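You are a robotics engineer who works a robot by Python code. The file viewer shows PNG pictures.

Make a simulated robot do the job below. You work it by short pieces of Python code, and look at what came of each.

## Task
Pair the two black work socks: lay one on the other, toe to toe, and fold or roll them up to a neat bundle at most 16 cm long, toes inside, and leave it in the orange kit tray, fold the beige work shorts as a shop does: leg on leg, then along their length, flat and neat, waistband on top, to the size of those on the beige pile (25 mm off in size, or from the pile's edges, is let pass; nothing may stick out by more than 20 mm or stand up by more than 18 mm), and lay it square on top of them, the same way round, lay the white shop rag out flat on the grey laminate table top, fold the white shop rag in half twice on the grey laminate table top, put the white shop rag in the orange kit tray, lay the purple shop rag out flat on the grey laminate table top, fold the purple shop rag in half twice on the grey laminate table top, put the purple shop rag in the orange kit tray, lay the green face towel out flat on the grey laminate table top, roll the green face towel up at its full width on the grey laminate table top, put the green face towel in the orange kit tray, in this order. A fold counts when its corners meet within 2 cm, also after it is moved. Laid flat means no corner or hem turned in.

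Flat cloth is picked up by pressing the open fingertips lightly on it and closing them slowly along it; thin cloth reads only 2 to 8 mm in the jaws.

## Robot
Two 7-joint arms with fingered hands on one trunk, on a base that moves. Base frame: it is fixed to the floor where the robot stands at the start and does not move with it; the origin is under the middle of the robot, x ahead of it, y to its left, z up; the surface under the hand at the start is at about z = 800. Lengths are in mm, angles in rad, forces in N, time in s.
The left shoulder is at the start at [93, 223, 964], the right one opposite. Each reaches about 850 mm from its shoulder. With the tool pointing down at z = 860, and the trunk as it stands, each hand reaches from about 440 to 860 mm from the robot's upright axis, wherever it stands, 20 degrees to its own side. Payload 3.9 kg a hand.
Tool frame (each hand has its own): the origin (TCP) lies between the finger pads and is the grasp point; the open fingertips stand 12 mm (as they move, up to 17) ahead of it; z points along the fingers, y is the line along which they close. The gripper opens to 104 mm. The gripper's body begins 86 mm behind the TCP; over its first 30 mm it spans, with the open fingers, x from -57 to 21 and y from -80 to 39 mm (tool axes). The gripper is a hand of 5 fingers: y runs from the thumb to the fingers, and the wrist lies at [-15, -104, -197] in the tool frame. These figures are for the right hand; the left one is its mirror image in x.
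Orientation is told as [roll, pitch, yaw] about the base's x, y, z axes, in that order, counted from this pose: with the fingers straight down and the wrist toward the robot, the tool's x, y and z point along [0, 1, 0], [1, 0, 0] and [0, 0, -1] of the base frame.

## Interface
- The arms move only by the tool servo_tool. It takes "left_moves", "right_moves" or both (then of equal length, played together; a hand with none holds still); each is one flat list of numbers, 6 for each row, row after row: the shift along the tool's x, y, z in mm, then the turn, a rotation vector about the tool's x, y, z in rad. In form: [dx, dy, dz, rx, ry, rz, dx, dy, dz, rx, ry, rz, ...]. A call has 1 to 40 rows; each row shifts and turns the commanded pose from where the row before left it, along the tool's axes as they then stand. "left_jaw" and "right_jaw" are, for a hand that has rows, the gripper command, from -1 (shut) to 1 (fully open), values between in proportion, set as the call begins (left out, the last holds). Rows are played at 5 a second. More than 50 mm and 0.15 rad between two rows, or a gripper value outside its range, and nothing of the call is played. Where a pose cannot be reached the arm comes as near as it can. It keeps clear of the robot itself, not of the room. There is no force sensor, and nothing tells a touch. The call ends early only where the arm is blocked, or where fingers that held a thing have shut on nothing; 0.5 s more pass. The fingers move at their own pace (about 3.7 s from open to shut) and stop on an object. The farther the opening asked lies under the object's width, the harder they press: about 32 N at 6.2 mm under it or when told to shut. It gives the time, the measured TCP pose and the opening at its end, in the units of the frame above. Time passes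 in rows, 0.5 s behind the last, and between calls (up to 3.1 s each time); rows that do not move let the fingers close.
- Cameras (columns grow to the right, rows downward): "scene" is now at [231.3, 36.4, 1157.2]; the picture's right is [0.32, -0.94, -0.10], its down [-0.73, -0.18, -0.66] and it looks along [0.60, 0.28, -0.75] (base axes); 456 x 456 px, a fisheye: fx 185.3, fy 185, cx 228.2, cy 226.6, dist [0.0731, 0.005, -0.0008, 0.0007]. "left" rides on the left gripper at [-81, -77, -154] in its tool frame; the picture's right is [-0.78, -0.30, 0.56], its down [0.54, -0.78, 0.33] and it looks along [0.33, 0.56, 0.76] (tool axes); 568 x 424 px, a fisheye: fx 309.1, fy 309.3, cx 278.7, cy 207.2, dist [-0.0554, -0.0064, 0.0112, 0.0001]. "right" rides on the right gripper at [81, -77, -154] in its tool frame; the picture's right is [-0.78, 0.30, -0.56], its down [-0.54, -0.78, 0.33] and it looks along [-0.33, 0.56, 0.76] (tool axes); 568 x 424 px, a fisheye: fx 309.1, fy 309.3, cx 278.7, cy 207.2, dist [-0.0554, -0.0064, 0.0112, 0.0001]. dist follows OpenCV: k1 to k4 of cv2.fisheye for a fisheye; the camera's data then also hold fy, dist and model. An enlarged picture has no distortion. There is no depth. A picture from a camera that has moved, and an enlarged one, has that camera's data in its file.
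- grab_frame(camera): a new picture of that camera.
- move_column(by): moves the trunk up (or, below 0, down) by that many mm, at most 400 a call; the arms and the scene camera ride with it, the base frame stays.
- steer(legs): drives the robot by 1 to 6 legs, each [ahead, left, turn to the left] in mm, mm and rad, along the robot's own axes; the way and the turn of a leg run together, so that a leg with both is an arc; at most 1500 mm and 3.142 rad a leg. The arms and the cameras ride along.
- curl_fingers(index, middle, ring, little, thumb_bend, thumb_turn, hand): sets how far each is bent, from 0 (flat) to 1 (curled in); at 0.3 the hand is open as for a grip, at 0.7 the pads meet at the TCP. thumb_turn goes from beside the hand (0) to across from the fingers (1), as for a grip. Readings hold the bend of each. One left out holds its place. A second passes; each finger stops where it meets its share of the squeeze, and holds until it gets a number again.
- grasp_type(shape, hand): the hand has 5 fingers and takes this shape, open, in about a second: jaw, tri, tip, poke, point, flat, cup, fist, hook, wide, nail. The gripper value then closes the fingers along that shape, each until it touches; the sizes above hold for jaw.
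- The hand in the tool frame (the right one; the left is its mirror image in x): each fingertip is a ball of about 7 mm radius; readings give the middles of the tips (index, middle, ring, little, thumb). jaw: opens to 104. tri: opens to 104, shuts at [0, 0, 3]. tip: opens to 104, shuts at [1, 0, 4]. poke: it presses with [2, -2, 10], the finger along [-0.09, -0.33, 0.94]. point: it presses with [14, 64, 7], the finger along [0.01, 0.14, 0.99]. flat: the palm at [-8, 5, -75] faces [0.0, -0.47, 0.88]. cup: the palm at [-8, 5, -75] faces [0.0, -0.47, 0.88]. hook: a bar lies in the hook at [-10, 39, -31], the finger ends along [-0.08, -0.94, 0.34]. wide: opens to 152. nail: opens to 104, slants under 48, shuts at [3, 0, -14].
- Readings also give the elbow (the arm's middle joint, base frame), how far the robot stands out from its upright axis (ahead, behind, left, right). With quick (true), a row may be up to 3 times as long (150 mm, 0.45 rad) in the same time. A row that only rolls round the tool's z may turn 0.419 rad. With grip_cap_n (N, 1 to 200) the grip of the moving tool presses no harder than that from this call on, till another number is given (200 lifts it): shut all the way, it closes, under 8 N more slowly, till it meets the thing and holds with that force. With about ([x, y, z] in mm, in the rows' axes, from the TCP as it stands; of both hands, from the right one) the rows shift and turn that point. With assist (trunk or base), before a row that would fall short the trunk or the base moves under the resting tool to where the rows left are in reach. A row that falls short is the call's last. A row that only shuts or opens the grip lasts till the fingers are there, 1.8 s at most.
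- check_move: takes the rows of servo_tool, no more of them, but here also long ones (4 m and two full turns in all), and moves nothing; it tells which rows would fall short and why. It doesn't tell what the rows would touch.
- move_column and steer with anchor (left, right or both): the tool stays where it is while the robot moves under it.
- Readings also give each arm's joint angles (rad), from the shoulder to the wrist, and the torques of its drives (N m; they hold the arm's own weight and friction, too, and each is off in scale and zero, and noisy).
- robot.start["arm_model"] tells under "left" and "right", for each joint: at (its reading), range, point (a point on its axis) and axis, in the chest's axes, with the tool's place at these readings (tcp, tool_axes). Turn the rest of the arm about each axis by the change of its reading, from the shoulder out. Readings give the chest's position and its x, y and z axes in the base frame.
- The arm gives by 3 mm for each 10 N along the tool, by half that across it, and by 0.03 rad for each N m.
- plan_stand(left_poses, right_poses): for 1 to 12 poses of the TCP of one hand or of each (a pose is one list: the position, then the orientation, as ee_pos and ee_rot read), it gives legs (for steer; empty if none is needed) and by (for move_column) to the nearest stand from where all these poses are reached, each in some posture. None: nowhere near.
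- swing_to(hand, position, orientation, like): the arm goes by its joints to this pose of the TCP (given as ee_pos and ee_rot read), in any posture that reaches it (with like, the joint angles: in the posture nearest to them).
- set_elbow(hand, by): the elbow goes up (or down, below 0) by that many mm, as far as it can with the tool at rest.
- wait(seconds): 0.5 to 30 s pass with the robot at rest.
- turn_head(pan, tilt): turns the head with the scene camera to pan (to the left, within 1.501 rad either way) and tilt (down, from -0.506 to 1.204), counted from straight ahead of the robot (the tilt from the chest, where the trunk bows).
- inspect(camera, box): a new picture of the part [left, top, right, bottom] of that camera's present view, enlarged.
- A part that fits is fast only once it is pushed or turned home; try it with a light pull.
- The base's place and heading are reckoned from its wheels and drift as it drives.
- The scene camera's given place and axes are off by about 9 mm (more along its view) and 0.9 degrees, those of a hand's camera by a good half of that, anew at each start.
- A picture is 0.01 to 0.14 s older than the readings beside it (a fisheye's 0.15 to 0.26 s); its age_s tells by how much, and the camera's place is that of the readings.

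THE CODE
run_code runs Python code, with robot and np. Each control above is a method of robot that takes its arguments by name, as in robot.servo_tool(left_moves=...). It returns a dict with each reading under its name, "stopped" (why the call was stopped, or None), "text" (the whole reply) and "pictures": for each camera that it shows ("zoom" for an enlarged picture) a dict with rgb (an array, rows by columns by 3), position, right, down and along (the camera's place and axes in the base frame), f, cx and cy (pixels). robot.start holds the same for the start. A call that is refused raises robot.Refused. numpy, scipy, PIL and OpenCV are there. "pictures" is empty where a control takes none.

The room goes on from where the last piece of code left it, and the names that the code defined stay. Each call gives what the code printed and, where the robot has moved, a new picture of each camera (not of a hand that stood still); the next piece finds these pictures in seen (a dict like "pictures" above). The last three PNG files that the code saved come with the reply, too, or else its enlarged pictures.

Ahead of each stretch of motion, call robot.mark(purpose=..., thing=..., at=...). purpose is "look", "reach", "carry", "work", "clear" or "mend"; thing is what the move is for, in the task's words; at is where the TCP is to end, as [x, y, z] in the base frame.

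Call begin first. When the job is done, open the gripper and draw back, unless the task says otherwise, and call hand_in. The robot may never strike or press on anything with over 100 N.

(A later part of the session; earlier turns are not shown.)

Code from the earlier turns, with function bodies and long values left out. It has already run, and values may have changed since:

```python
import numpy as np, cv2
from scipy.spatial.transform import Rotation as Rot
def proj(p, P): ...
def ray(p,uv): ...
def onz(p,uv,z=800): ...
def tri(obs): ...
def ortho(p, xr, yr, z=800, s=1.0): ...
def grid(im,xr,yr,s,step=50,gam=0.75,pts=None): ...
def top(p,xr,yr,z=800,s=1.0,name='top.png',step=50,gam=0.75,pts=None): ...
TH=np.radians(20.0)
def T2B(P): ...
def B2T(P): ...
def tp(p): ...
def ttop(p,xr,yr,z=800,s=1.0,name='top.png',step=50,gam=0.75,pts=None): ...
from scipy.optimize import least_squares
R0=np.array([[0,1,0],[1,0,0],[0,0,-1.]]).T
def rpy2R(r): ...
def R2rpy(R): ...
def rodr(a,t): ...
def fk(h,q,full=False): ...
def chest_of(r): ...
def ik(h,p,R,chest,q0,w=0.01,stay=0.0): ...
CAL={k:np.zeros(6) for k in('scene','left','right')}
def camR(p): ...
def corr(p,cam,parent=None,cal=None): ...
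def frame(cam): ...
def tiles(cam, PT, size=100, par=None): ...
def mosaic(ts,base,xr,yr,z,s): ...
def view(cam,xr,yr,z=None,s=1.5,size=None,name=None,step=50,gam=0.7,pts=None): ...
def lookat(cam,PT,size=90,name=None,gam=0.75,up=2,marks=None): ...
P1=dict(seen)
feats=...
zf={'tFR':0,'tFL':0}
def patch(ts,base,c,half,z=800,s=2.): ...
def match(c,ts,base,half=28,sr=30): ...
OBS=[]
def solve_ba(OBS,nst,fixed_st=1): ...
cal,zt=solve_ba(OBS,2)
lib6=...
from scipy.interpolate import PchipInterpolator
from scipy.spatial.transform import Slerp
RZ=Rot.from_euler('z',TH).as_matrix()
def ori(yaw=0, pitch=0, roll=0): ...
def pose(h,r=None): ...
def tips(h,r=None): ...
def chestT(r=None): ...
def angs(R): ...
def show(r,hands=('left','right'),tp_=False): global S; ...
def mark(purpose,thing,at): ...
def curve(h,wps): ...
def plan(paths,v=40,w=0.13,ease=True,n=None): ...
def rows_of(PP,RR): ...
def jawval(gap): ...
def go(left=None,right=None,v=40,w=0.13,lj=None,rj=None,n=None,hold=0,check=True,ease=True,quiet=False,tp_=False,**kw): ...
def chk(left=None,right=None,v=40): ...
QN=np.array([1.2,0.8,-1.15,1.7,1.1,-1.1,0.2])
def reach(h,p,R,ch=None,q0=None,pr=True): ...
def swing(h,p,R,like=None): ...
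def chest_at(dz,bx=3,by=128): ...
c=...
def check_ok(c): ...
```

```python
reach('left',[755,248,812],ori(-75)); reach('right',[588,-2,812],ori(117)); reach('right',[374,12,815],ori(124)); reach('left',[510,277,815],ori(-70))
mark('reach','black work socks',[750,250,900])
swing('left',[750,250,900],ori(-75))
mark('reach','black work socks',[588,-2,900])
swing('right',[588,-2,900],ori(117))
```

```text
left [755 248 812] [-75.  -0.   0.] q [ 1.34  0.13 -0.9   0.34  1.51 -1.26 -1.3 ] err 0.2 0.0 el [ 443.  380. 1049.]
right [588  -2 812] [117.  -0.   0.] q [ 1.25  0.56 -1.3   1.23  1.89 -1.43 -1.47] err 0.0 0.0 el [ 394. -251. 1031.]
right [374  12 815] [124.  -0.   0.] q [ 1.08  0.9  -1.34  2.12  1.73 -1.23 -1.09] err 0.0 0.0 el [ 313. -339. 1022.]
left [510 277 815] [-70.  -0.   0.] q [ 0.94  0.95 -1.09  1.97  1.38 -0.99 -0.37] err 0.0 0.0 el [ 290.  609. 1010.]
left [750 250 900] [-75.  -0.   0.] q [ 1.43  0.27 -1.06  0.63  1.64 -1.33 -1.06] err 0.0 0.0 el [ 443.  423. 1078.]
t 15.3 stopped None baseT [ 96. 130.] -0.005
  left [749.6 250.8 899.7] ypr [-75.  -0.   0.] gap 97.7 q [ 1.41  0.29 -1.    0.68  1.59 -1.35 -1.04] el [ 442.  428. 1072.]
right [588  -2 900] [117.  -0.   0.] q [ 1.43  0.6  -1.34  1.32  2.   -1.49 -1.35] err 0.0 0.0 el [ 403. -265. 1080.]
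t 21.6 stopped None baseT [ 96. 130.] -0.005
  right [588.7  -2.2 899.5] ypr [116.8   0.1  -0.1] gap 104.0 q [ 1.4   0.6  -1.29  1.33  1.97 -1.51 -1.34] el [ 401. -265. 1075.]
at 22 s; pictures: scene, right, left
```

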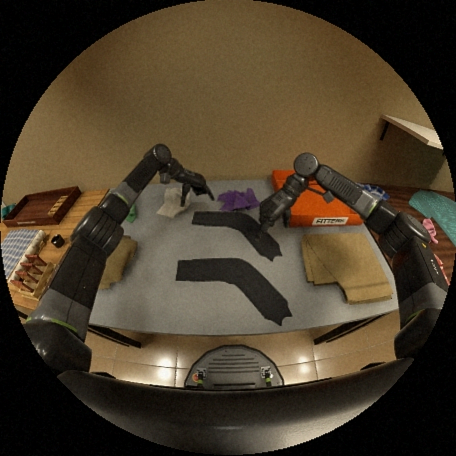

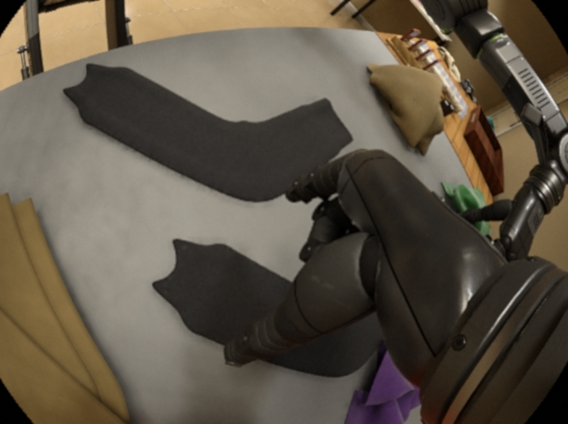

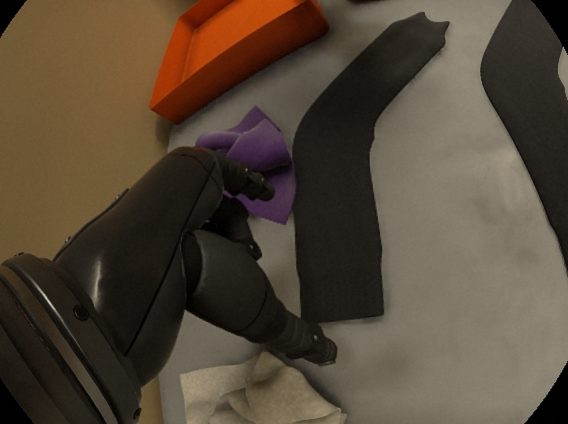

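```python
def addobs(st,cams,keys,thr=0.93):
    keep={k:v.copy() for k,v in CAL.items()}
    for k in CAL: CAL[k]=np.zeros(6)
    for cam in cams:
        par=frame(cam); b=tp(par); H,W=b['rgb'].shape[:2]
        for k in keys:
            c=feats[k]; uv=proj(b,[c[0],c[1],800])
            if not(25<uv[0]<W-25 and 25<uv[1]<H-25): continue
            ts=tiles(cam,[[c[0],c[1],800]],80,par)[0] if cam=='scene' else []
            X,mx=match(c,ts,b,sr=40)
            if mx>thr: OBS.append((cam,st,b,k,proj(b,X))); print(st,cam,k,(X[:2]-c),round(mx,3))
    CAL.update(keep)
addobs(2,['scene','left','right'],['A1','A2','B1','B2','Atoe','Btoe','Ain','Bin','pur','tFR','tFL'])
cal,zt=solve_ba(OBS,3,2); CAL.update(cal)
for h in('left','right'):
    t=tips(h); lookat('scene',t[[0,4]].mean(0),size=76,marks=[t[0],t[4]],name=f'z_{h}.png',gam=0.5)
```

```text
2 scene A1 [2.5 0.5] 0.967
2 scene A2 [2.5 0. ] 0.995
2 scene B1 [2. 0.] 0.999
2 scene B2 [2.5 0. ] 0.996
2 scene Atoe [ 1.  -0.5] 0.996
2 scene Btoe [ 0.5 -1. ] 0.993
2 scene Ain [2.5 0.5] 0.988
2 scene Bin [2.  0.5] 0.997
2 left A2 [-4.5 10.5] 0.975
2 left Ain [-9.5 13.5] 0.984
2 left pur [-14.5  12.5] 0.95
2 right B2 [-4.5 20.5] 0.972
2 right Atoe [-14.  12.] 0.985
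2 right Btoe [-13.   16.5] 0.989
2 right Bin [-7.5 14.5] 0.991
rms 0.6070335844894152 zt 800.3318328059383 +- 2.5345003179691843 st [[-0.5  -1.67 -0.16]
 [-2.65  0.88 -0.2 ]
 [ 0.    0.    0.  ]]
scene [-5.91 10.39 -0.24  0.47 -0.53  1.14]
left [-3.78 -1.49  0.2  -0.5  -0.16  0.1 ]
right [ 5.75 -0.66  1.06 -0.11 -0.25 -0.49]
A1 [797.28 283.46 803.87]
A2 [722.54 287.36 803.91]
Ain [695.82 113.42 801.21]
Atoe [554.56 -24.06 803.57]
B1 [552.97 313.86 803.31]
B2 [475.78 310.96 804.8 ]
Bin [460.18 130.35 802.29]
Btoe [342.13 -16.96 803.7 ]
gr [743.53 557.78 803.33]
pur [835.83 -11.75 802.68]
tFL [306.97 814.75 800.33]
tFR [ 316.24 -476.32  800.06]
wh [796.19 458.3  804.6 ]
wh2 [984.77 338.88 802.84]
at 29 s; pictures: z_left.png, z_right.png
```

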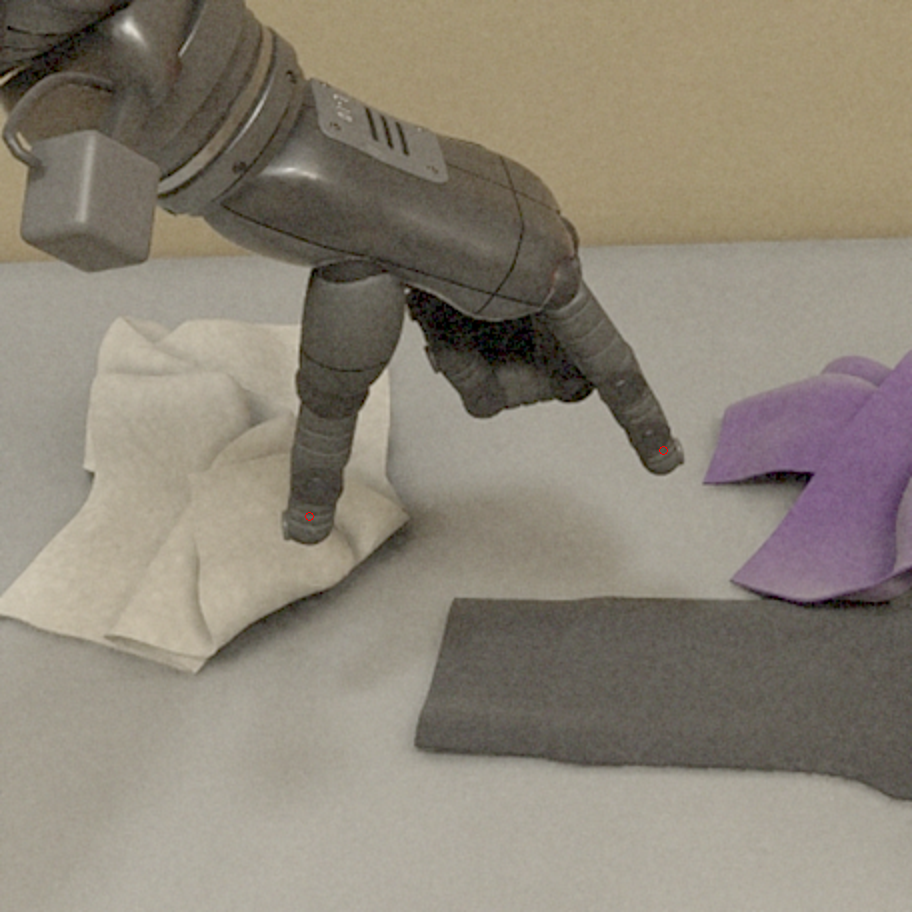

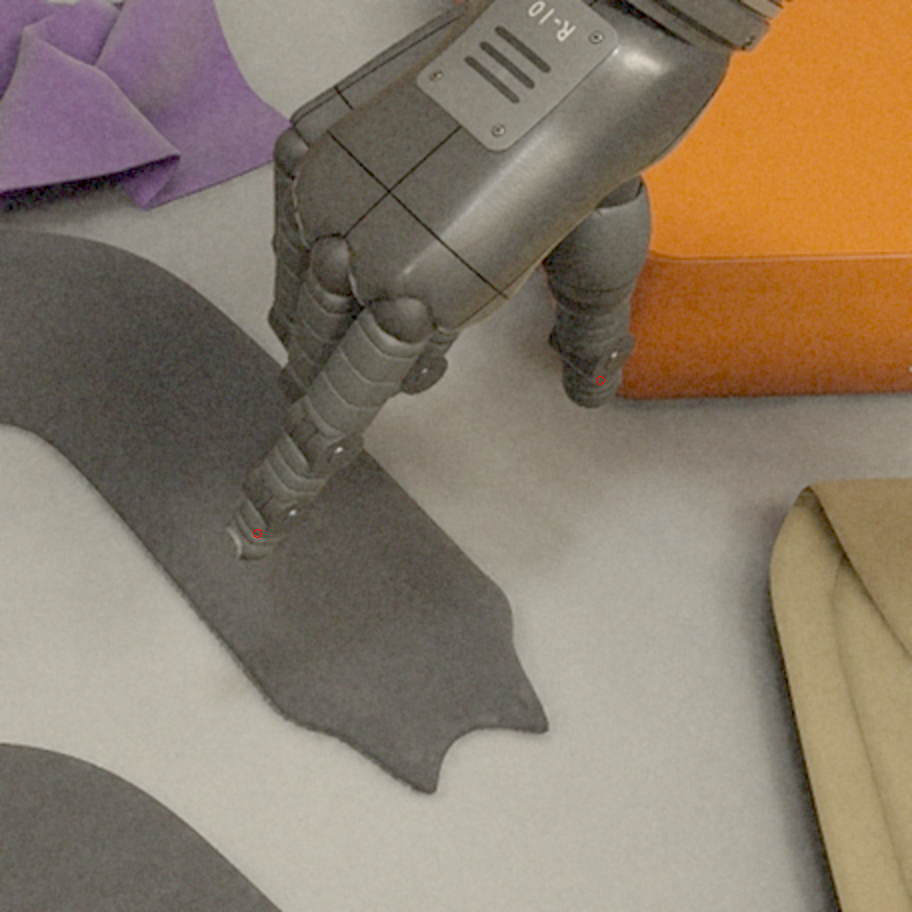

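```python
mark('reach','black work socks',[756,250,820])
r=go(left=[([756,250,830],ori(-75))],right=[([592,-4,830],ori(117))],n=9,lj=jawval(42),rj=jawval(42),tp_=True)
for h in('left','right'): print(tips(h)[[0,4]])
```

```text
t 31.9 stopped None baseT [ 96. 130.] -0.005
  left [756.2 250.6 830.9] ypr [-75.  -0.   0.] gap 40.8 q [ 1.34  0.2  -0.98  0.48  1.57 -1.27 -1.21] el [ 442.  401. 1051.]
    tips [[-0.1, 27.2, 3.5], [9.3, -4.1, -46.6], [25.0, -7.2, -55.4], [36.6, -7.5, -61.8], [-0.3, -28.5, 2.5]] bend [0.54, 0.93, 0.95, 0.96, 0.54, 1.0] tq [18.78, 0.84, 2.77, 4.56, 0.76, 0.32, 0.03]
  right [591.8  -3.7 830.8] ypr [117.3   0.2  -0. ] gap 41.7 q [ 1.29  0.57 -1.3   1.25  1.91 -1.45 -1.45] el [ 397. -255. 1042.]
    tips [[0.1, 28.3, 4.3], [-9.1, -3.4, -46.4], [-24.9, -7.4, -54.7], [-37.2, -7.6, -62.4], [0.5, -29.3, 2.8]] bend [0.53, 0.93, 0.95, 0.96, 0.55, 1.0] tq [16.07, 0.47, 4.57, 2.21, 0.88, 0.03, 0.21]
[[763.15 224.27 827.4 ]
 [748.54 278.03 828.4 ]]
[[578.75  21.38 826.58]
 [604.79 -30.   827.91]]
at 32 s; pictures: scene, right, left
```

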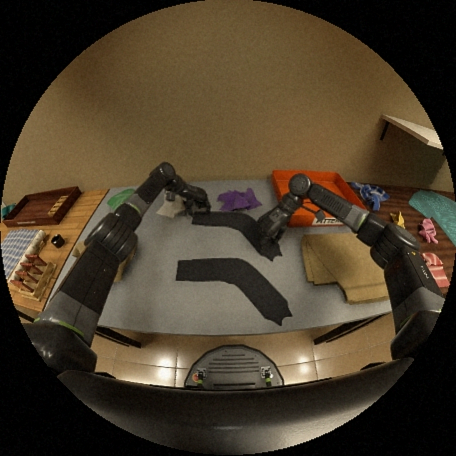

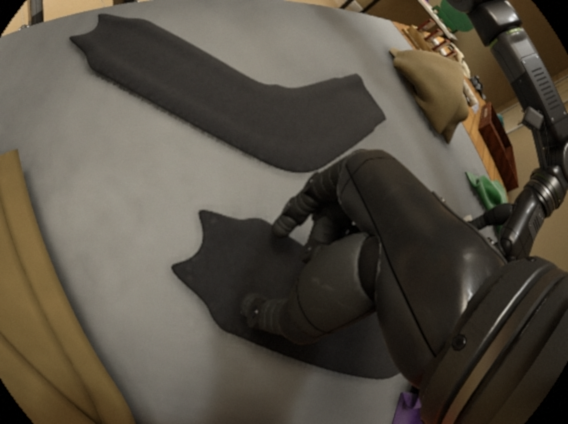

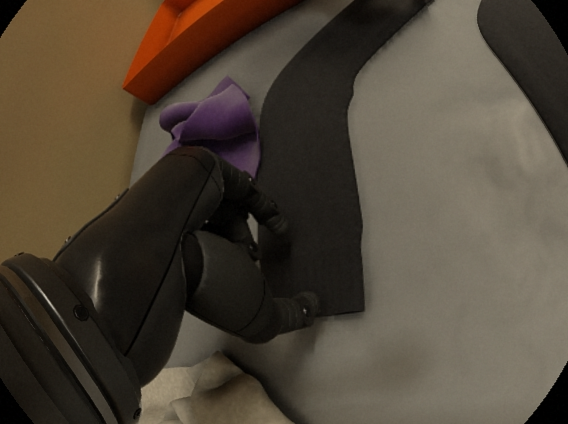

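```python
mark('reach','black work socks',[756,247,812])
r=go(left=[([757,247,812],ori(-75))],right=[([592,-4,812],ori(117))],n=4,tp_=True)
for h in('left','right'): print(tips(h)[[0,4]])
for h in('left','right'):
    t=tips(h); lookat(h,t[[0,4]].mean(0),size=150,marks=[t[0],t[4]],name=f'z_{h}.png',gam=0.5,up=1)
```

```text
t 33.2 stopped None baseT [ 96. 130.] -0.005
  left [756.2 247.  813.3] ypr [-74.9  -0.    0. ] gap 41.0 q [ 1.33  0.17 -0.97  0.41  1.57 -1.24 -1.26] el [ 443.  389. 1047.]
    tips [[-0.1, 27.2, 3.5], [9.3, -4.1, -46.6], [25.0, -7.2, -55.4], [36.6, -7.5, -61.8], [-0.3, -28.5, 2.5]] bend [0.54, 0.93, 0.95, 0.96, 0.54, 1.0] tq [18.06, -0.22, 2.01, 3.61, 0.56, 0.13, -0.08]
  right [592.   -4.1 813.2] ypr [116.7  -0.3   0.2] gap 42.0 q [ 1.26  0.56 -1.31  1.23  1.89 -1.43 -1.47] el [ 395. -252. 1035.]
    tips [[0.1, 28.3, 4.3], [-9.1, -3.4, -46.4], [-24.9, -7.4, -54.7], [-37.2, -7.6, -62.4], [0.5, -29.3, 2.8]] bend [0.54, 0.93, 0.95, 0.96, 0.55, 1.0] tq [14.21, -0.1, 3.21, 1.68, 0.52, 0.05, 0.19]
[[763.16 220.68 809.8 ]
 [748.45 274.4  810.8 ]]
[[579.18  21.09 808.76]
 [604.71 -30.54 810.55]]
at 33 s; pictures: scene, right, left, z_left.png, z_right.png
```

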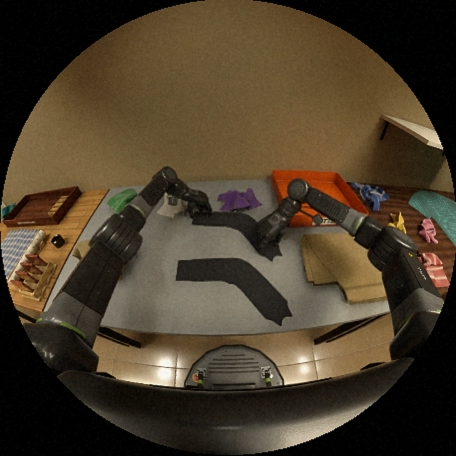

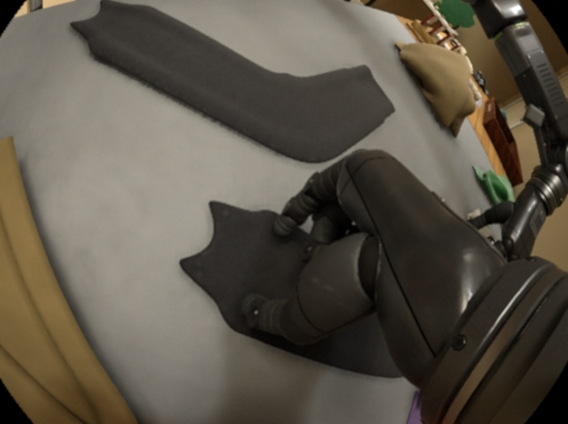

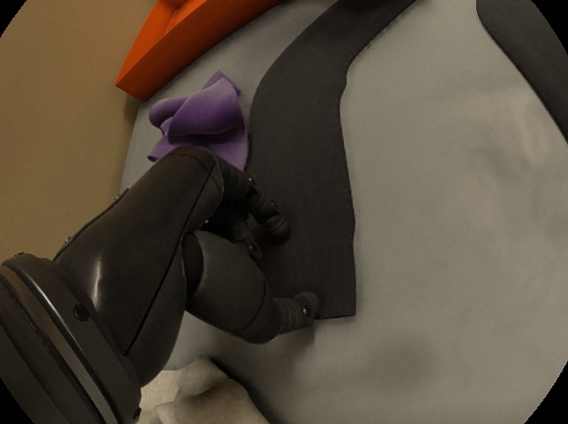

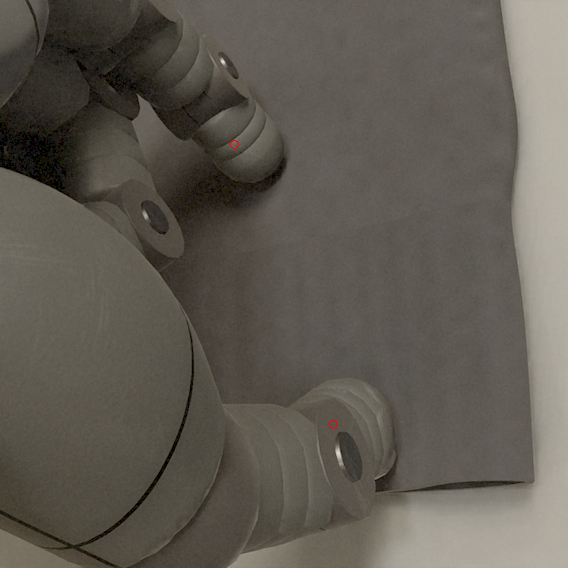

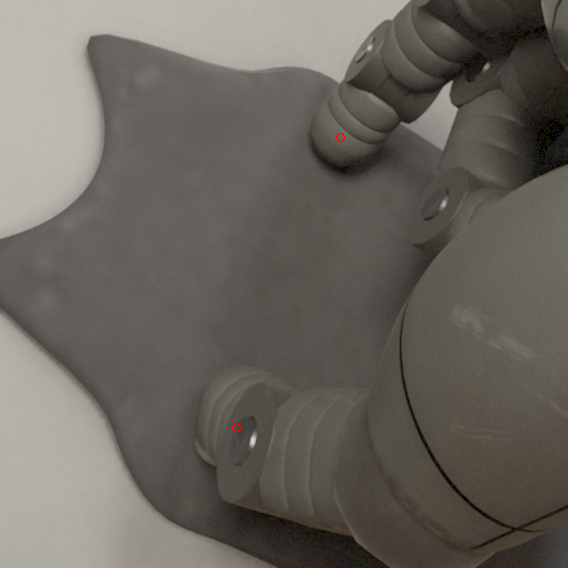

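```python
def rel(h,d): return (pose(h)[0]+np.array(d,float),None)
def grip(left=None,right=None,rows=1,tp_=True,**kw):
    a={}
    if left is not None: a.update(left_moves=[0.]*6*rows,left_jaw=left)
    if right is not None: a.update(right_moves=[0.]*6*rows,right_jaw=right)
    return show(robot.servo_tool(**a,**kw),tuple(h for h,v in(('left',left),('right',right)) if v is not None),tp_)
r=go(left=[rel('left',[0,0,-2.5])],right=[rel('right',[0,0,-2.5])],n=1,tp_=True)
r=grip(-1,-1)
for h in('left','right'):
    t=tips(h); lookat(h,t[[0,4]].mean(0),size=170,marks=[t[0],t[4]],name=f'z_{h}.png',gam=0.5,up=1)
```

```text
t 34.0 stopped None baseT [ 96. 130.] -0.005
  left [756.2 246.1 813.2] ypr [-75.   -0.    0.1] gap 40.3 q [ 1.34  0.15 -0.97  0.38  1.57 -1.24 -1.27] el [ 443.  385. 1049.]
    tips [[-0.4, 27.9, 4.2], [9.3, -4.1, -46.6], [25.0, -7.2, -55.4], [36.6, -7.5, -61.8], [0.5, -28.8, 3.7]] bend [0.54, 0.93, 0.95, 0.96, 0.56, 1.0] tq [15.04, 0.37, 0.71, 2.18, -0.16, 0.27, -0.08]
  right [591.9  -3.9 813.4] ypr [116.7  -0.1   0.1] gap 40.1 q [ 1.26  0.56 -1.3   1.22  1.89 -1.43 -1.47] el [ 396. -252. 1034.]
    tips [[0.1, 28.3, 4.3], [-9.1, -3.4, -46.4], [-24.9, -7.4, -54.7], [-37.2, -7.6, -62.4], [0.5, -29.3, 2.8]] bend [0.53, 0.93, 0.95, 0.96, 0.54, 1.0] tq [12.44, -0.11, 1.85, 1.45, 0.17, 0.08, 0.14]
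t 36.7 stopped None baseT [ 96. 130.] -0.005
  left [756.2 246.3 813.1] ypr [-74.9   0.1   0.1] gap 0.0 q [ 1.34  0.16 -0.97  0.39  1.57 -1.24 -1.27] el [ 444.  386. 1049.]
    tips [[-1.7, 5.5, 4.9], [9.5, -4.9, -53.1], [24.3, -6.6, -61.0], [35.7, -8.2, -65.9], [0.1, -9.8, 2.7]] bend [0.68, 0.97, 0.99, 1.0, 0.7, 1.0] tq [15.01, 0.78, 1.29, 2.99, 0.03, 0.33, -0.18]
  right [592.5  -4.1 813.1] ypr [116.7  -0.4   0.1] gap 0.0 q [ 1.26  0.56 -1.31  1.23  1.89 -1.43 -1.47] el [ 397. -252. 1034.]
    tips [[2.1, 2.6, 3.7], [-9.1, -3.4, -56.7], [-25.3, -7.6, -62.8], [-36.2, -8.1, -68.0], [0.2, -11.1, 2.8]] bend [0.7, 0.99, 1.0, 1.0, 0.69, 1.0] tq [12.47, 0.53, 2.15, 2.09, 0.46, 0.04, 0.15]
at 37 s; pictures: scene, right, left, z_left.png, z_right.png
```

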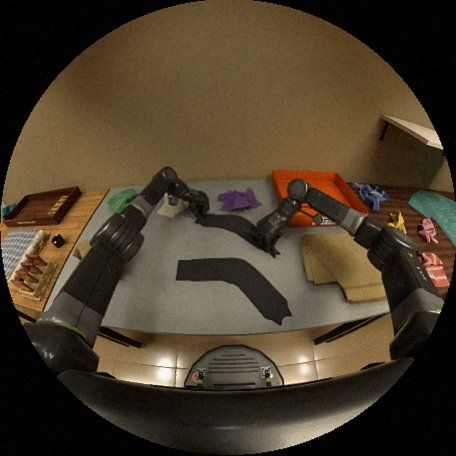

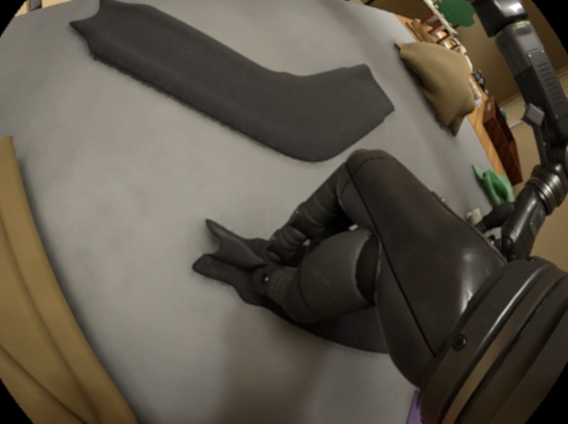

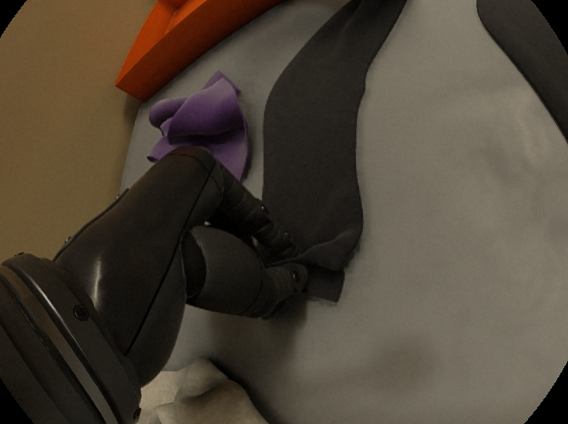

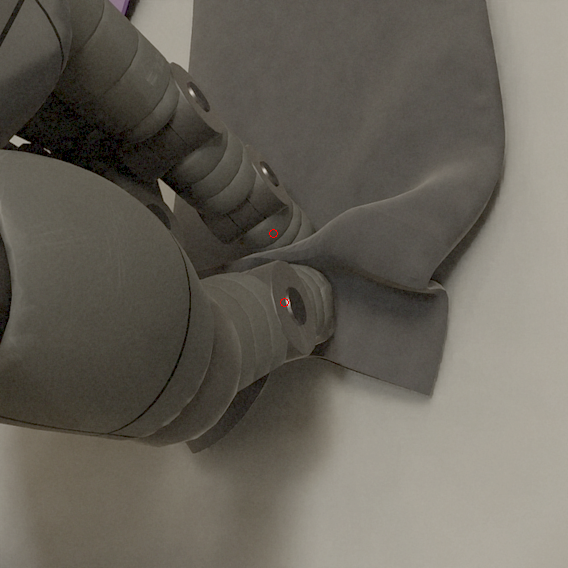

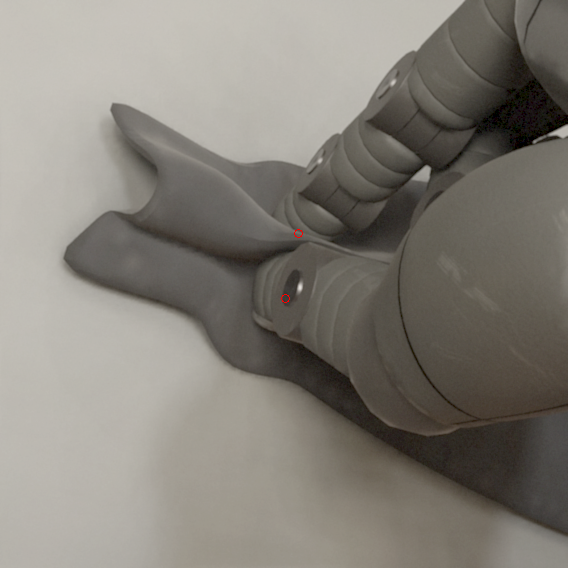

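```python
mark('carry','black work socks',[514,255,840])
r=go(left=[([715,245,865],ori(-74)),([600,250,880],ori(-72)),([528,254,845],ori(-70))],
     right=[([555,-2,865],ori(118)),([450,5,880],ori(120)),([388,8,845],ori(122))],v=25)
view('scene',(300,700),(-100,400),s=2)
```

```text
t 40.4 stopped None baseT [ 96. 130.] -0.005
  left [528.3 255.5 841.7] ypr [-69.9  -0.3  -0.1] gap 0.0 q [ 0.99  0.87 -1.06  1.94  1.38 -1.09 -0.31] el [ 315.  591. 1008.]
  right [386.7   7.5 841.9] ypr [122.2   0.4   0.1] gap 0.0 q [ 1.18  0.92 -1.36  2.12  1.81 -1.22 -1.07] el [ 318. -345. 1044.]
at 40 s; pictures: scene, right, left, v_scene.png
```

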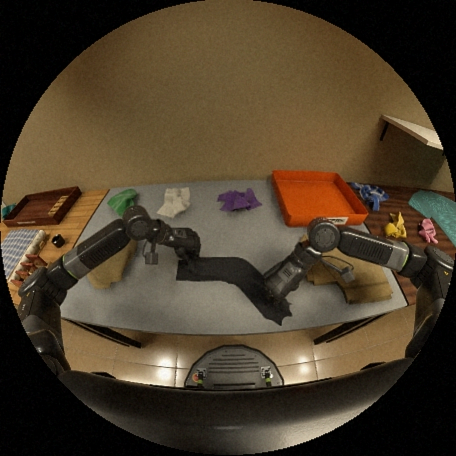

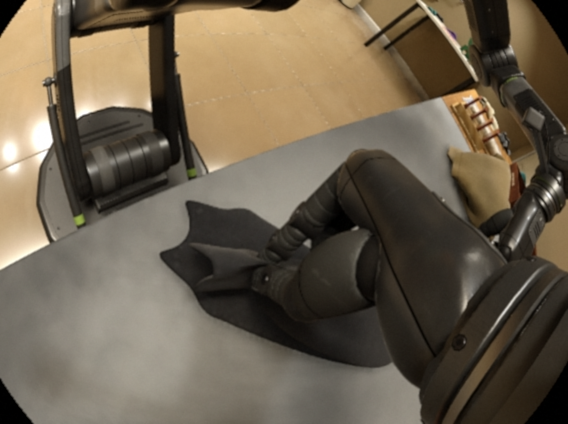

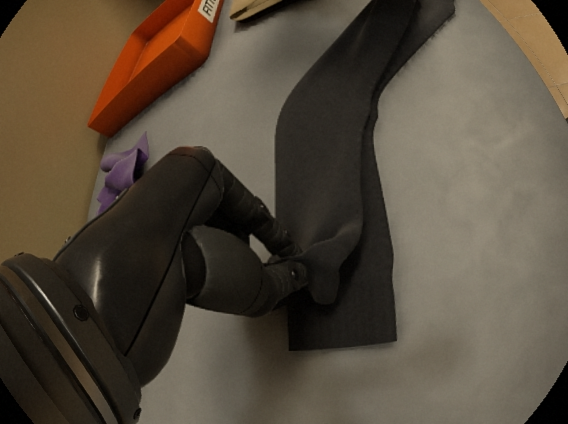

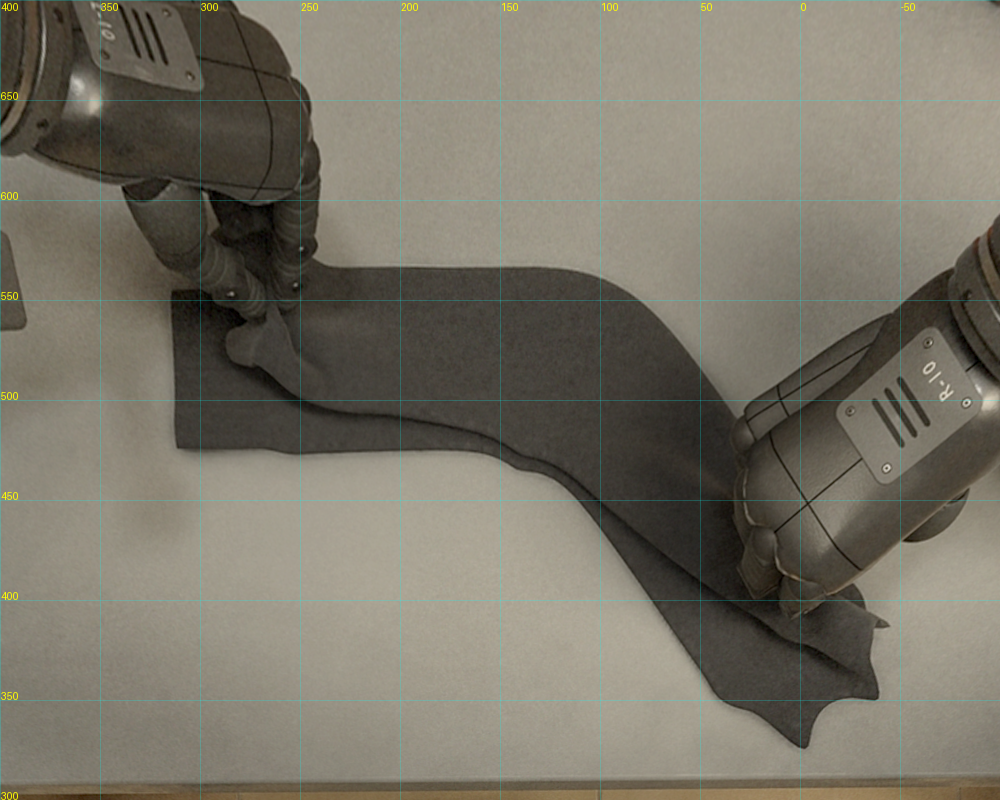

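```python
lib7 = r'''
CMD={}
def sync(*hs):
    for h in (hs or('left','right')): CMD[h]=pose(h)
def curve(h,wps):
    p0,R0_=CMD[h]; P=[p0]; Rs=[R0_]
    for w in wps:
        if isinstance(w,tuple): P.append(np.array(w[0],float)); Rs.append(w[1] if w[1] is not None else Rs[-1])
        else: P.append(np.array(w,float)); Rs.append(Rs[-1])
    return np.array(P),Rot.from_matrix(np.array(Rs))
def rel(h,d,R=None): return (CMD[h][0]+np.array(d,float),R)
def go(left=None,right=None,v=40,w=0.13,lj=None,rj=None,n=None,hold=0,check=True,ease=True,quiet=False,tp_=False,**kw):
    paths={h:p for h,p in(('left',left),('right',right)) if p is not None}
    out=plan(paths,v,w,ease,n); rows={h:np.vstack([rows_of(*out[h]),np.zeros((hold,6))]) for h in out}; N=len(next(iter(rows.values())))
    if check:
        c=robot.check_move(**{h+'_moves':[float(x) for x in rows[h][:40].ravel()] for h in rows})
        if not check_ok(c): print('CHECK:',c['text']); raise RuntimeError('not reachable')
    for i in range(0,N,40):
        a={h+'_moves':[float(x) for x in rows[h][i:i+40].ravel()] for h in rows}
        if lj is not None and 'left' in rows: a['left_jaw']=lj
        if rj is not None and 'right' in rows: a['right_jaw']=rj
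        r=robot.servo_tool(**a,**kw)
        if quiet and not r['stopped']: globals()['S']=r
        else: show(r,tuple(rows),tp_)
        if r['stopped']:
            print(r['text'][:300],'...',r['text'][-400:]); sync(*rows); raise RuntimeError('stopped')
    for h in out:
        CMD[h]=(out[h][0][-1],out[h][1][-1].as_matrix()); p,R=pose(h)
        if np.linalg.norm(p-CMD[h][0])>2.5: print('   ',h,'stands off its aim by',(p-CMD[h][0]).round(1))
    return r
def swing(h,p,R,like=None):
    if like is None: like=reach(h,p,R)[0]
    r=show(robot.swing_to(hand=h,position=[float(v) for v in T2B(np.array(p,float))],orientation=[float(v) for v in R2rpy(RZ@R)],like=[float(v) for v in like]),(h,)); sync(h); return r
def drive(*legs,**kw):
    r=show(robot.steer(legs=[[float(v) for v in l] for l in legs],**kw)); sync(); return r
def column(by,**kw):
    r=show(robot.move_column(by=float(by),**kw)); sync(); return r
def ydir(h): return CMD[h][1][:,1]
def grip(left=None,right=None,rows=1,tp_=False,**kw):
    a={}
    if left is not None: a.update(left_moves=[0.]*6*rows,left_jaw=left)
    if right is not None: a.update(right_moves=[0.]*6*rows,right_jaw=right)
    return show(robot.servo_tool(**a,**kw),tuple(h for h,v in(('left',left),('right',right)) if v is not None),tp_)
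def hz(h,size=170,gam=0.55,up=1):
    t=tips(h); return lookat(h,t[[0,4]].mean(0),size=size,marks=[t[0],t[4]],name=f'z_{h}.png',gam=gam,up=up)
def check_ok(c): return c['text'].startswith('every row is in reach')
'''
open('lib7.py','w').write(lib7); exec(lib7); sync()
mark('carry','black work socks',[511,254,815])
go(left=[([511,254,815],ori(-72))],right=[([374,9,815],ori(123))],n=4,tp_=True)
mark('clear','black work socks',[505,274,815])
go(left=[rel('left',[-3,21,0])],right=[rel('right',[0,0,0])],n=8,ease=False,lj=jawval(42),rj=jawval(42),tp_=True)
go(left=[rel('left',[0,0,35])],right=[rel('right',[0,0,35])],n=3)
view('scene',(300,700),(-100,400),s=2)
```

```text
t 41.8 stopped None baseT [ 96. 130.] -0.005
  left [511.2 253.8 815.7] ypr [-72.2   0.1   0.2] gap 0.0 q [ 0.93  0.88 -1.08  1.96  1.35 -1.03 -0.36] el [303. 594. 998.]
    tips [[-1.0, 5.9, 4.9], [9.0, -3.0, -59.2], [24.7, -3.1, -65.9], [37.4, -5.5, -70.9], [0.3, -8.0, 2.8]] bend [0.68, 1.0, 1.0, 1.0, 0.7, 1.0] tq [10.04, 3.31, 4.93, 3.67, 0.35, 0.7, -0.03]
  right [374.5   9.  815.6] ypr [122.9  -0.3  -0.1] gap 0.0 q [ 1.12  0.92 -1.39  2.14  1.74 -1.18 -1.08] el [ 313. -344. 1033.]
    tips [[2.1, 2.6, 3.7], [-9.3, -2.6, -57.7], [-25.1, -4.3, -66.5], [-36.3, -6.0, -71.2], [-0.5, -9.6, 2.8]] bend [0.7, 1.0, 1.0, 1.0, 0.69, 1.0] tq [9.38, 1.54, 2.49, 2.59, 0.71, 0.07, 0.15]
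t 43.9 stopped None baseT [ 96. 130.] -0.005
  left [508.2 275.2 815. ] ypr [-72.2   0.1   0.2] gap 17.1 q [ 0.91  0.94 -1.06  1.97  1.4  -1.02 -0.41] el [ 290.  606. 1005.]
    tips [[-1.6, 13.9, 1.9], [7.5, -3.5, -56.3], [25.5, -6.2, -64.0], [35.1, -6.6, -69.1], [-1.3, -6.5, 1.4]] bend [0.67, 0.99, 1.0, 1.0, 0.66, 1.0] tq [11.35, 3.14, 5.6, 3.31, 0.19, 0.84, 0.02]
  right [374.4   9.2 815.1] ypr [123.2  -0.4  -0.1] gap 42.8 q [ 1.12  0.92 -1.4   2.14  1.74 -1.19 -1.08] el [ 314. -343. 1033.]
    tips [[-0.3, 29.2, 4.3], [-9.7, -3.5, -46.4], [-24.7, -7.5, -56.9], [-35.2, -8.8, -61.7], [0.2, -29.2, 3.7]] bend [0.53, 0.93, 0.95, 0.96, 0.54, 1.0] tq [9.26, 1.9, 3.05, 3.07, 0.73, 0.29, 0.24]
t 45.2 stopped None baseT [ 96. 130.] -0.005
  left [508.2 275.4 849.4] ypr [-72.2   0.1   0.2] gap 38.5 q [ 0.96  0.96 -1.03  2.01  1.44 -1.08 -0.37] el [ 294.  609. 1017.]
  right [374.2   9.5 849.7] ypr [123.1  -0.3   0. ] gap 42.4 q [ 1.18  0.93 -1.35  2.18  1.8  -1.24 -1.03] el [ 317. -345. 1045.]
at 45 s; pictures: scene, right, left, v_scene.png
```

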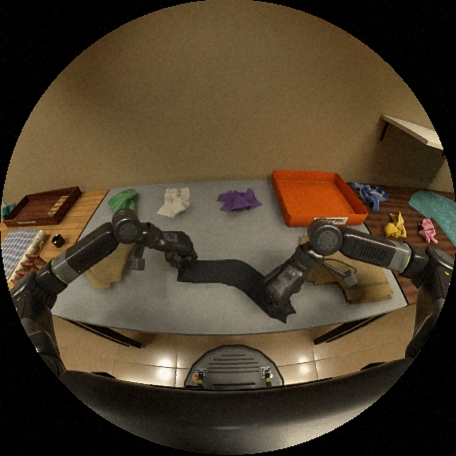

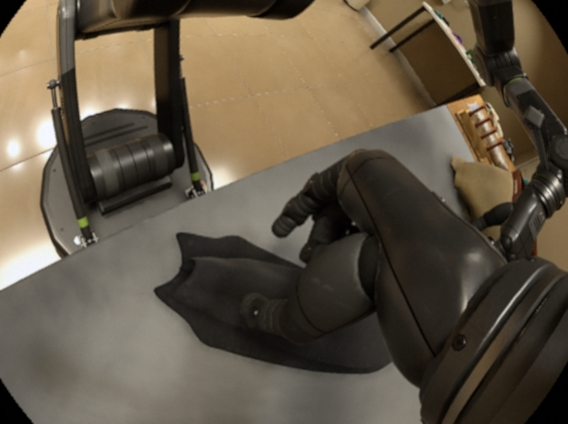

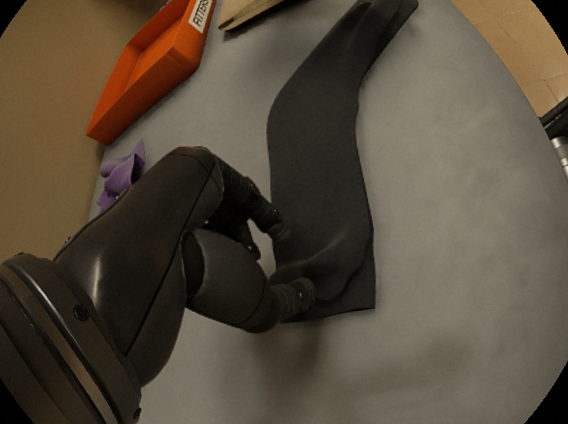

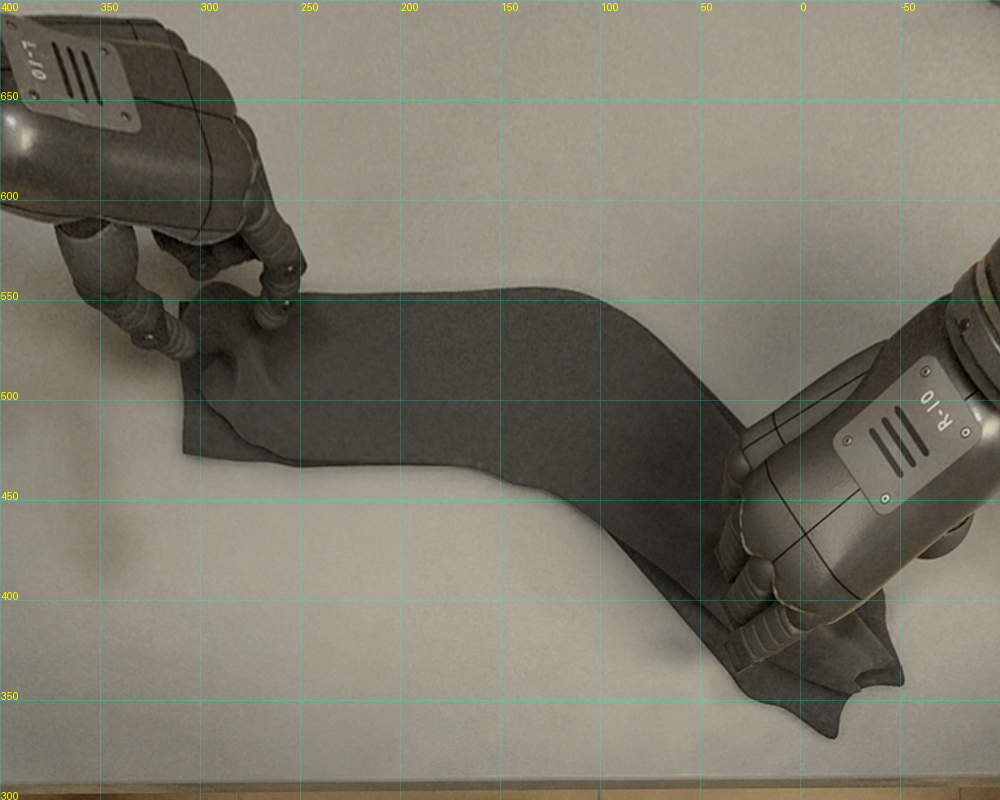

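```python
lookat('left',[510,280,805],size=170,name='z_left.png',gam=0.5)
lookat('right',[370,0,805],size=200,name='z_right.png',gam=0.5)
lookat('scene',[370,0,805],size=76,name='z_scene.png',gam=0.5)
```

```text
at 45 s; pictures: z_left.png, z_right.png, z_scene.png
```

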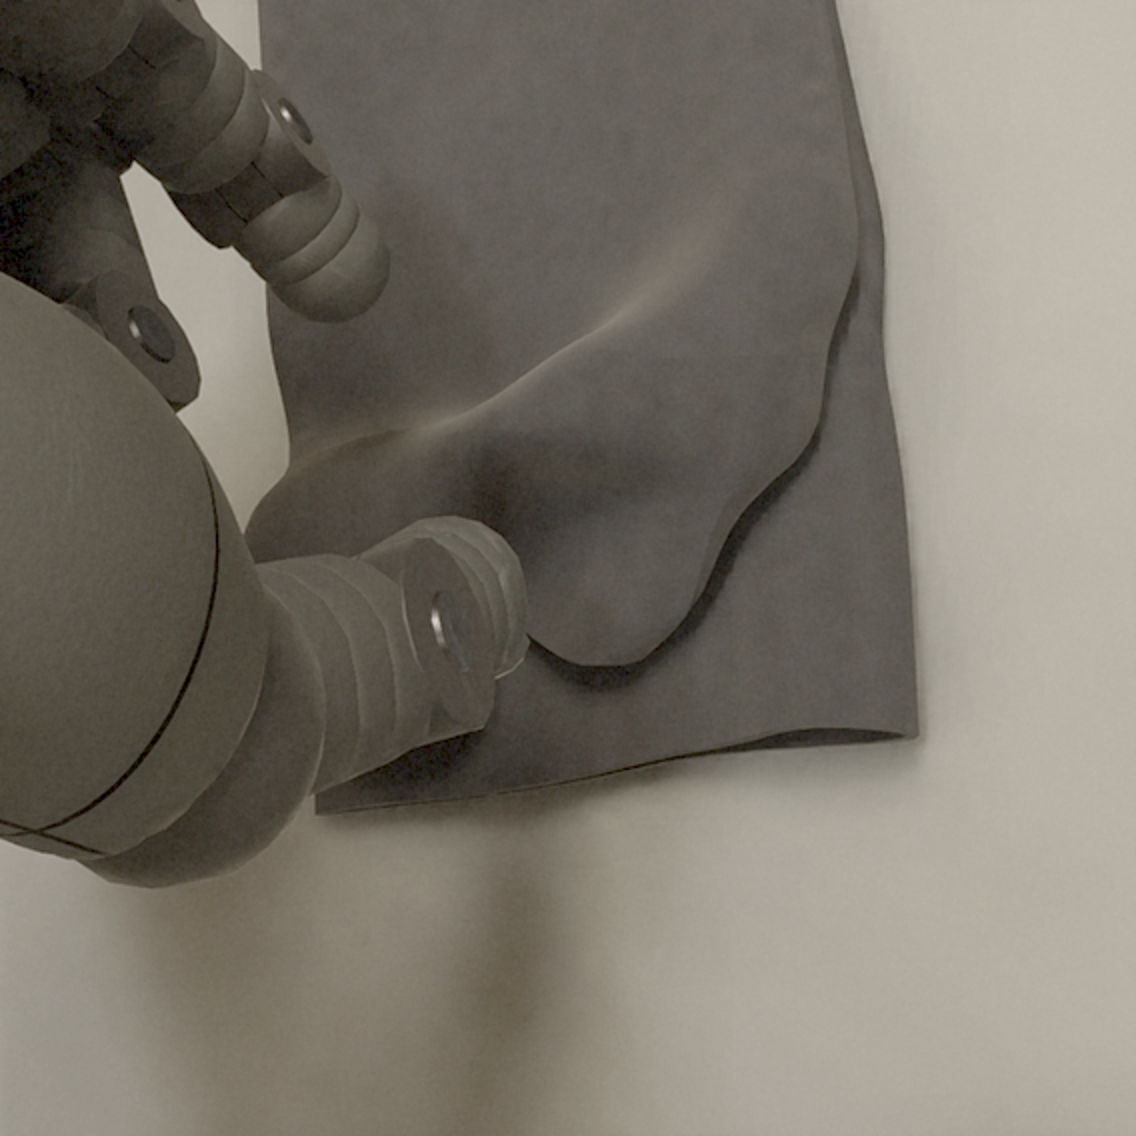

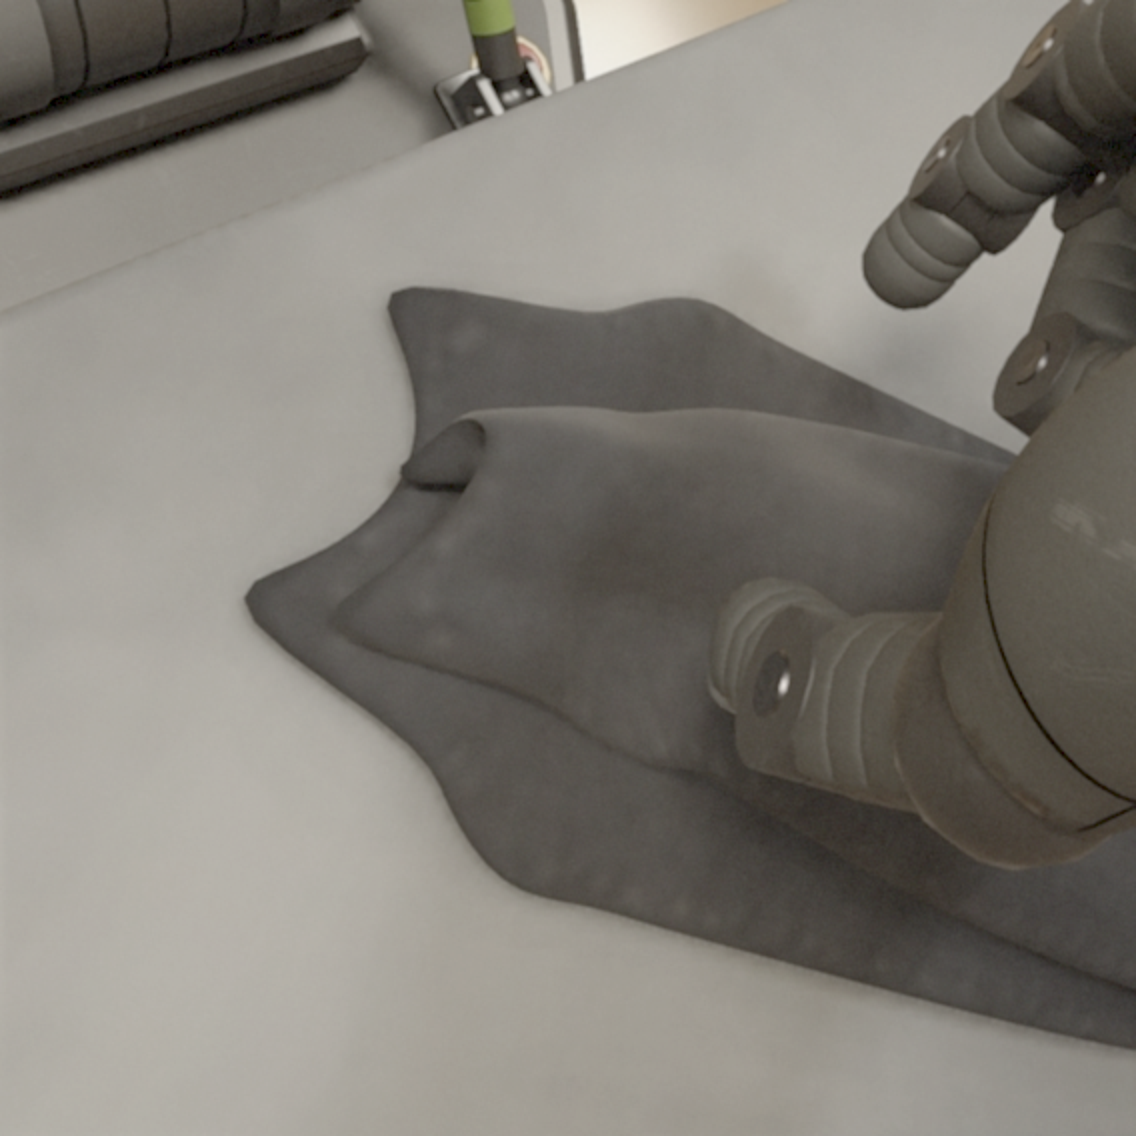

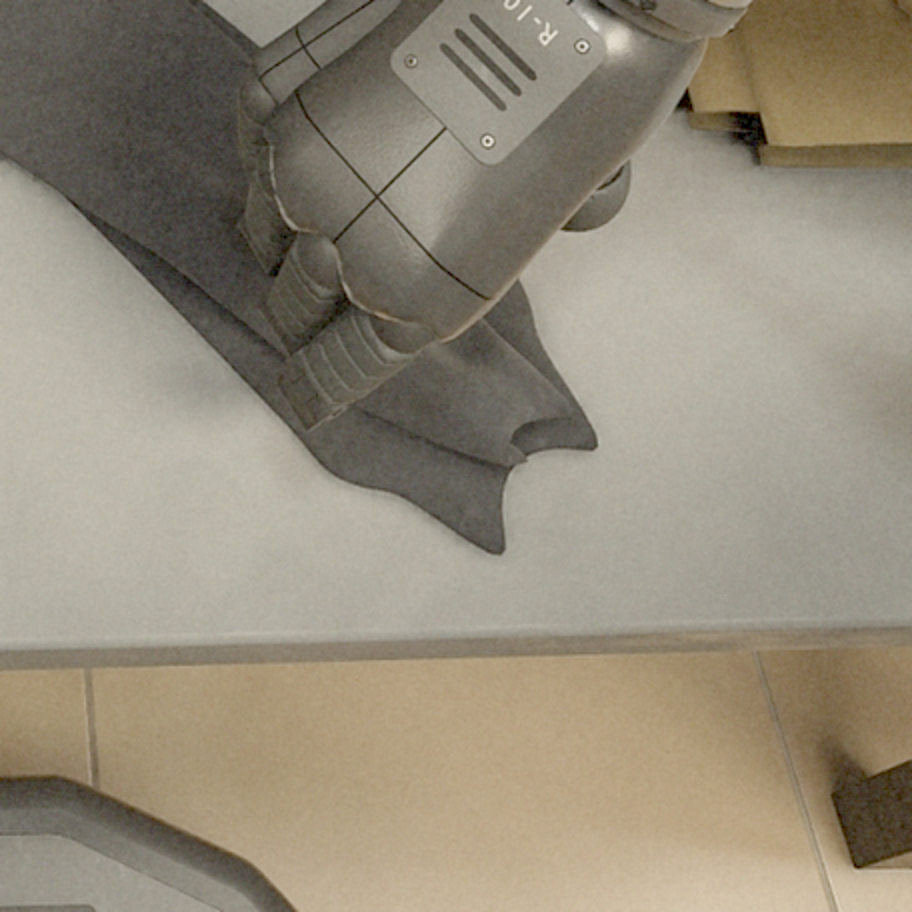

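```python
reach('left',[365,-17,815],ori(-140)); reach('left',[480,80,830],ori(-140,30))
mark('reach','black work socks',[372,-10,860])
go(left=[([470,170,885],ori(-105)),([375,-8,862],ori(-139))],right=[([400,-110,910],ori(105)),([450,-260,950],ori(75))],lj=jawval(36))
view('left',(300,520),(-100,150),s=4,z=804,step=20,gam=0.5)
```

```text
left [365 -17 815] [-140.   -0.    0.] q [ 1.22  0.03 -1.51  1.6   1.68 -1.23 -0.98] err 0.0 0.0 el [ 429.  341. 1004.]
left [480  80 830] [-140.   30.    0.] q [ 1.1   0.19 -1.2   1.06  2.16 -1.62 -1.65] err 0.0 0.0 el [411. 393. 976.]
t 47.9 stopped None baseT [ 96. 130.] -0.005
  left [373.9  -8.5 862.4] ypr [-139.1    0.1    0.1] gap 33.8 q [ 1.18  0.04 -1.32  1.66  1.63 -1.41 -0.9 ] el [426. 345. 994.]
  right [ 449.3 -260.8  951. ] ypr [75.1 -0.1 -0.5] gap 42.4 q [ 1.2   1.6  -1.09  1.86  2.16 -1.29 -1.12] el [ 138. -422. 1139.]
at 48 s; pictures: scene, right, left, v_left.png
```

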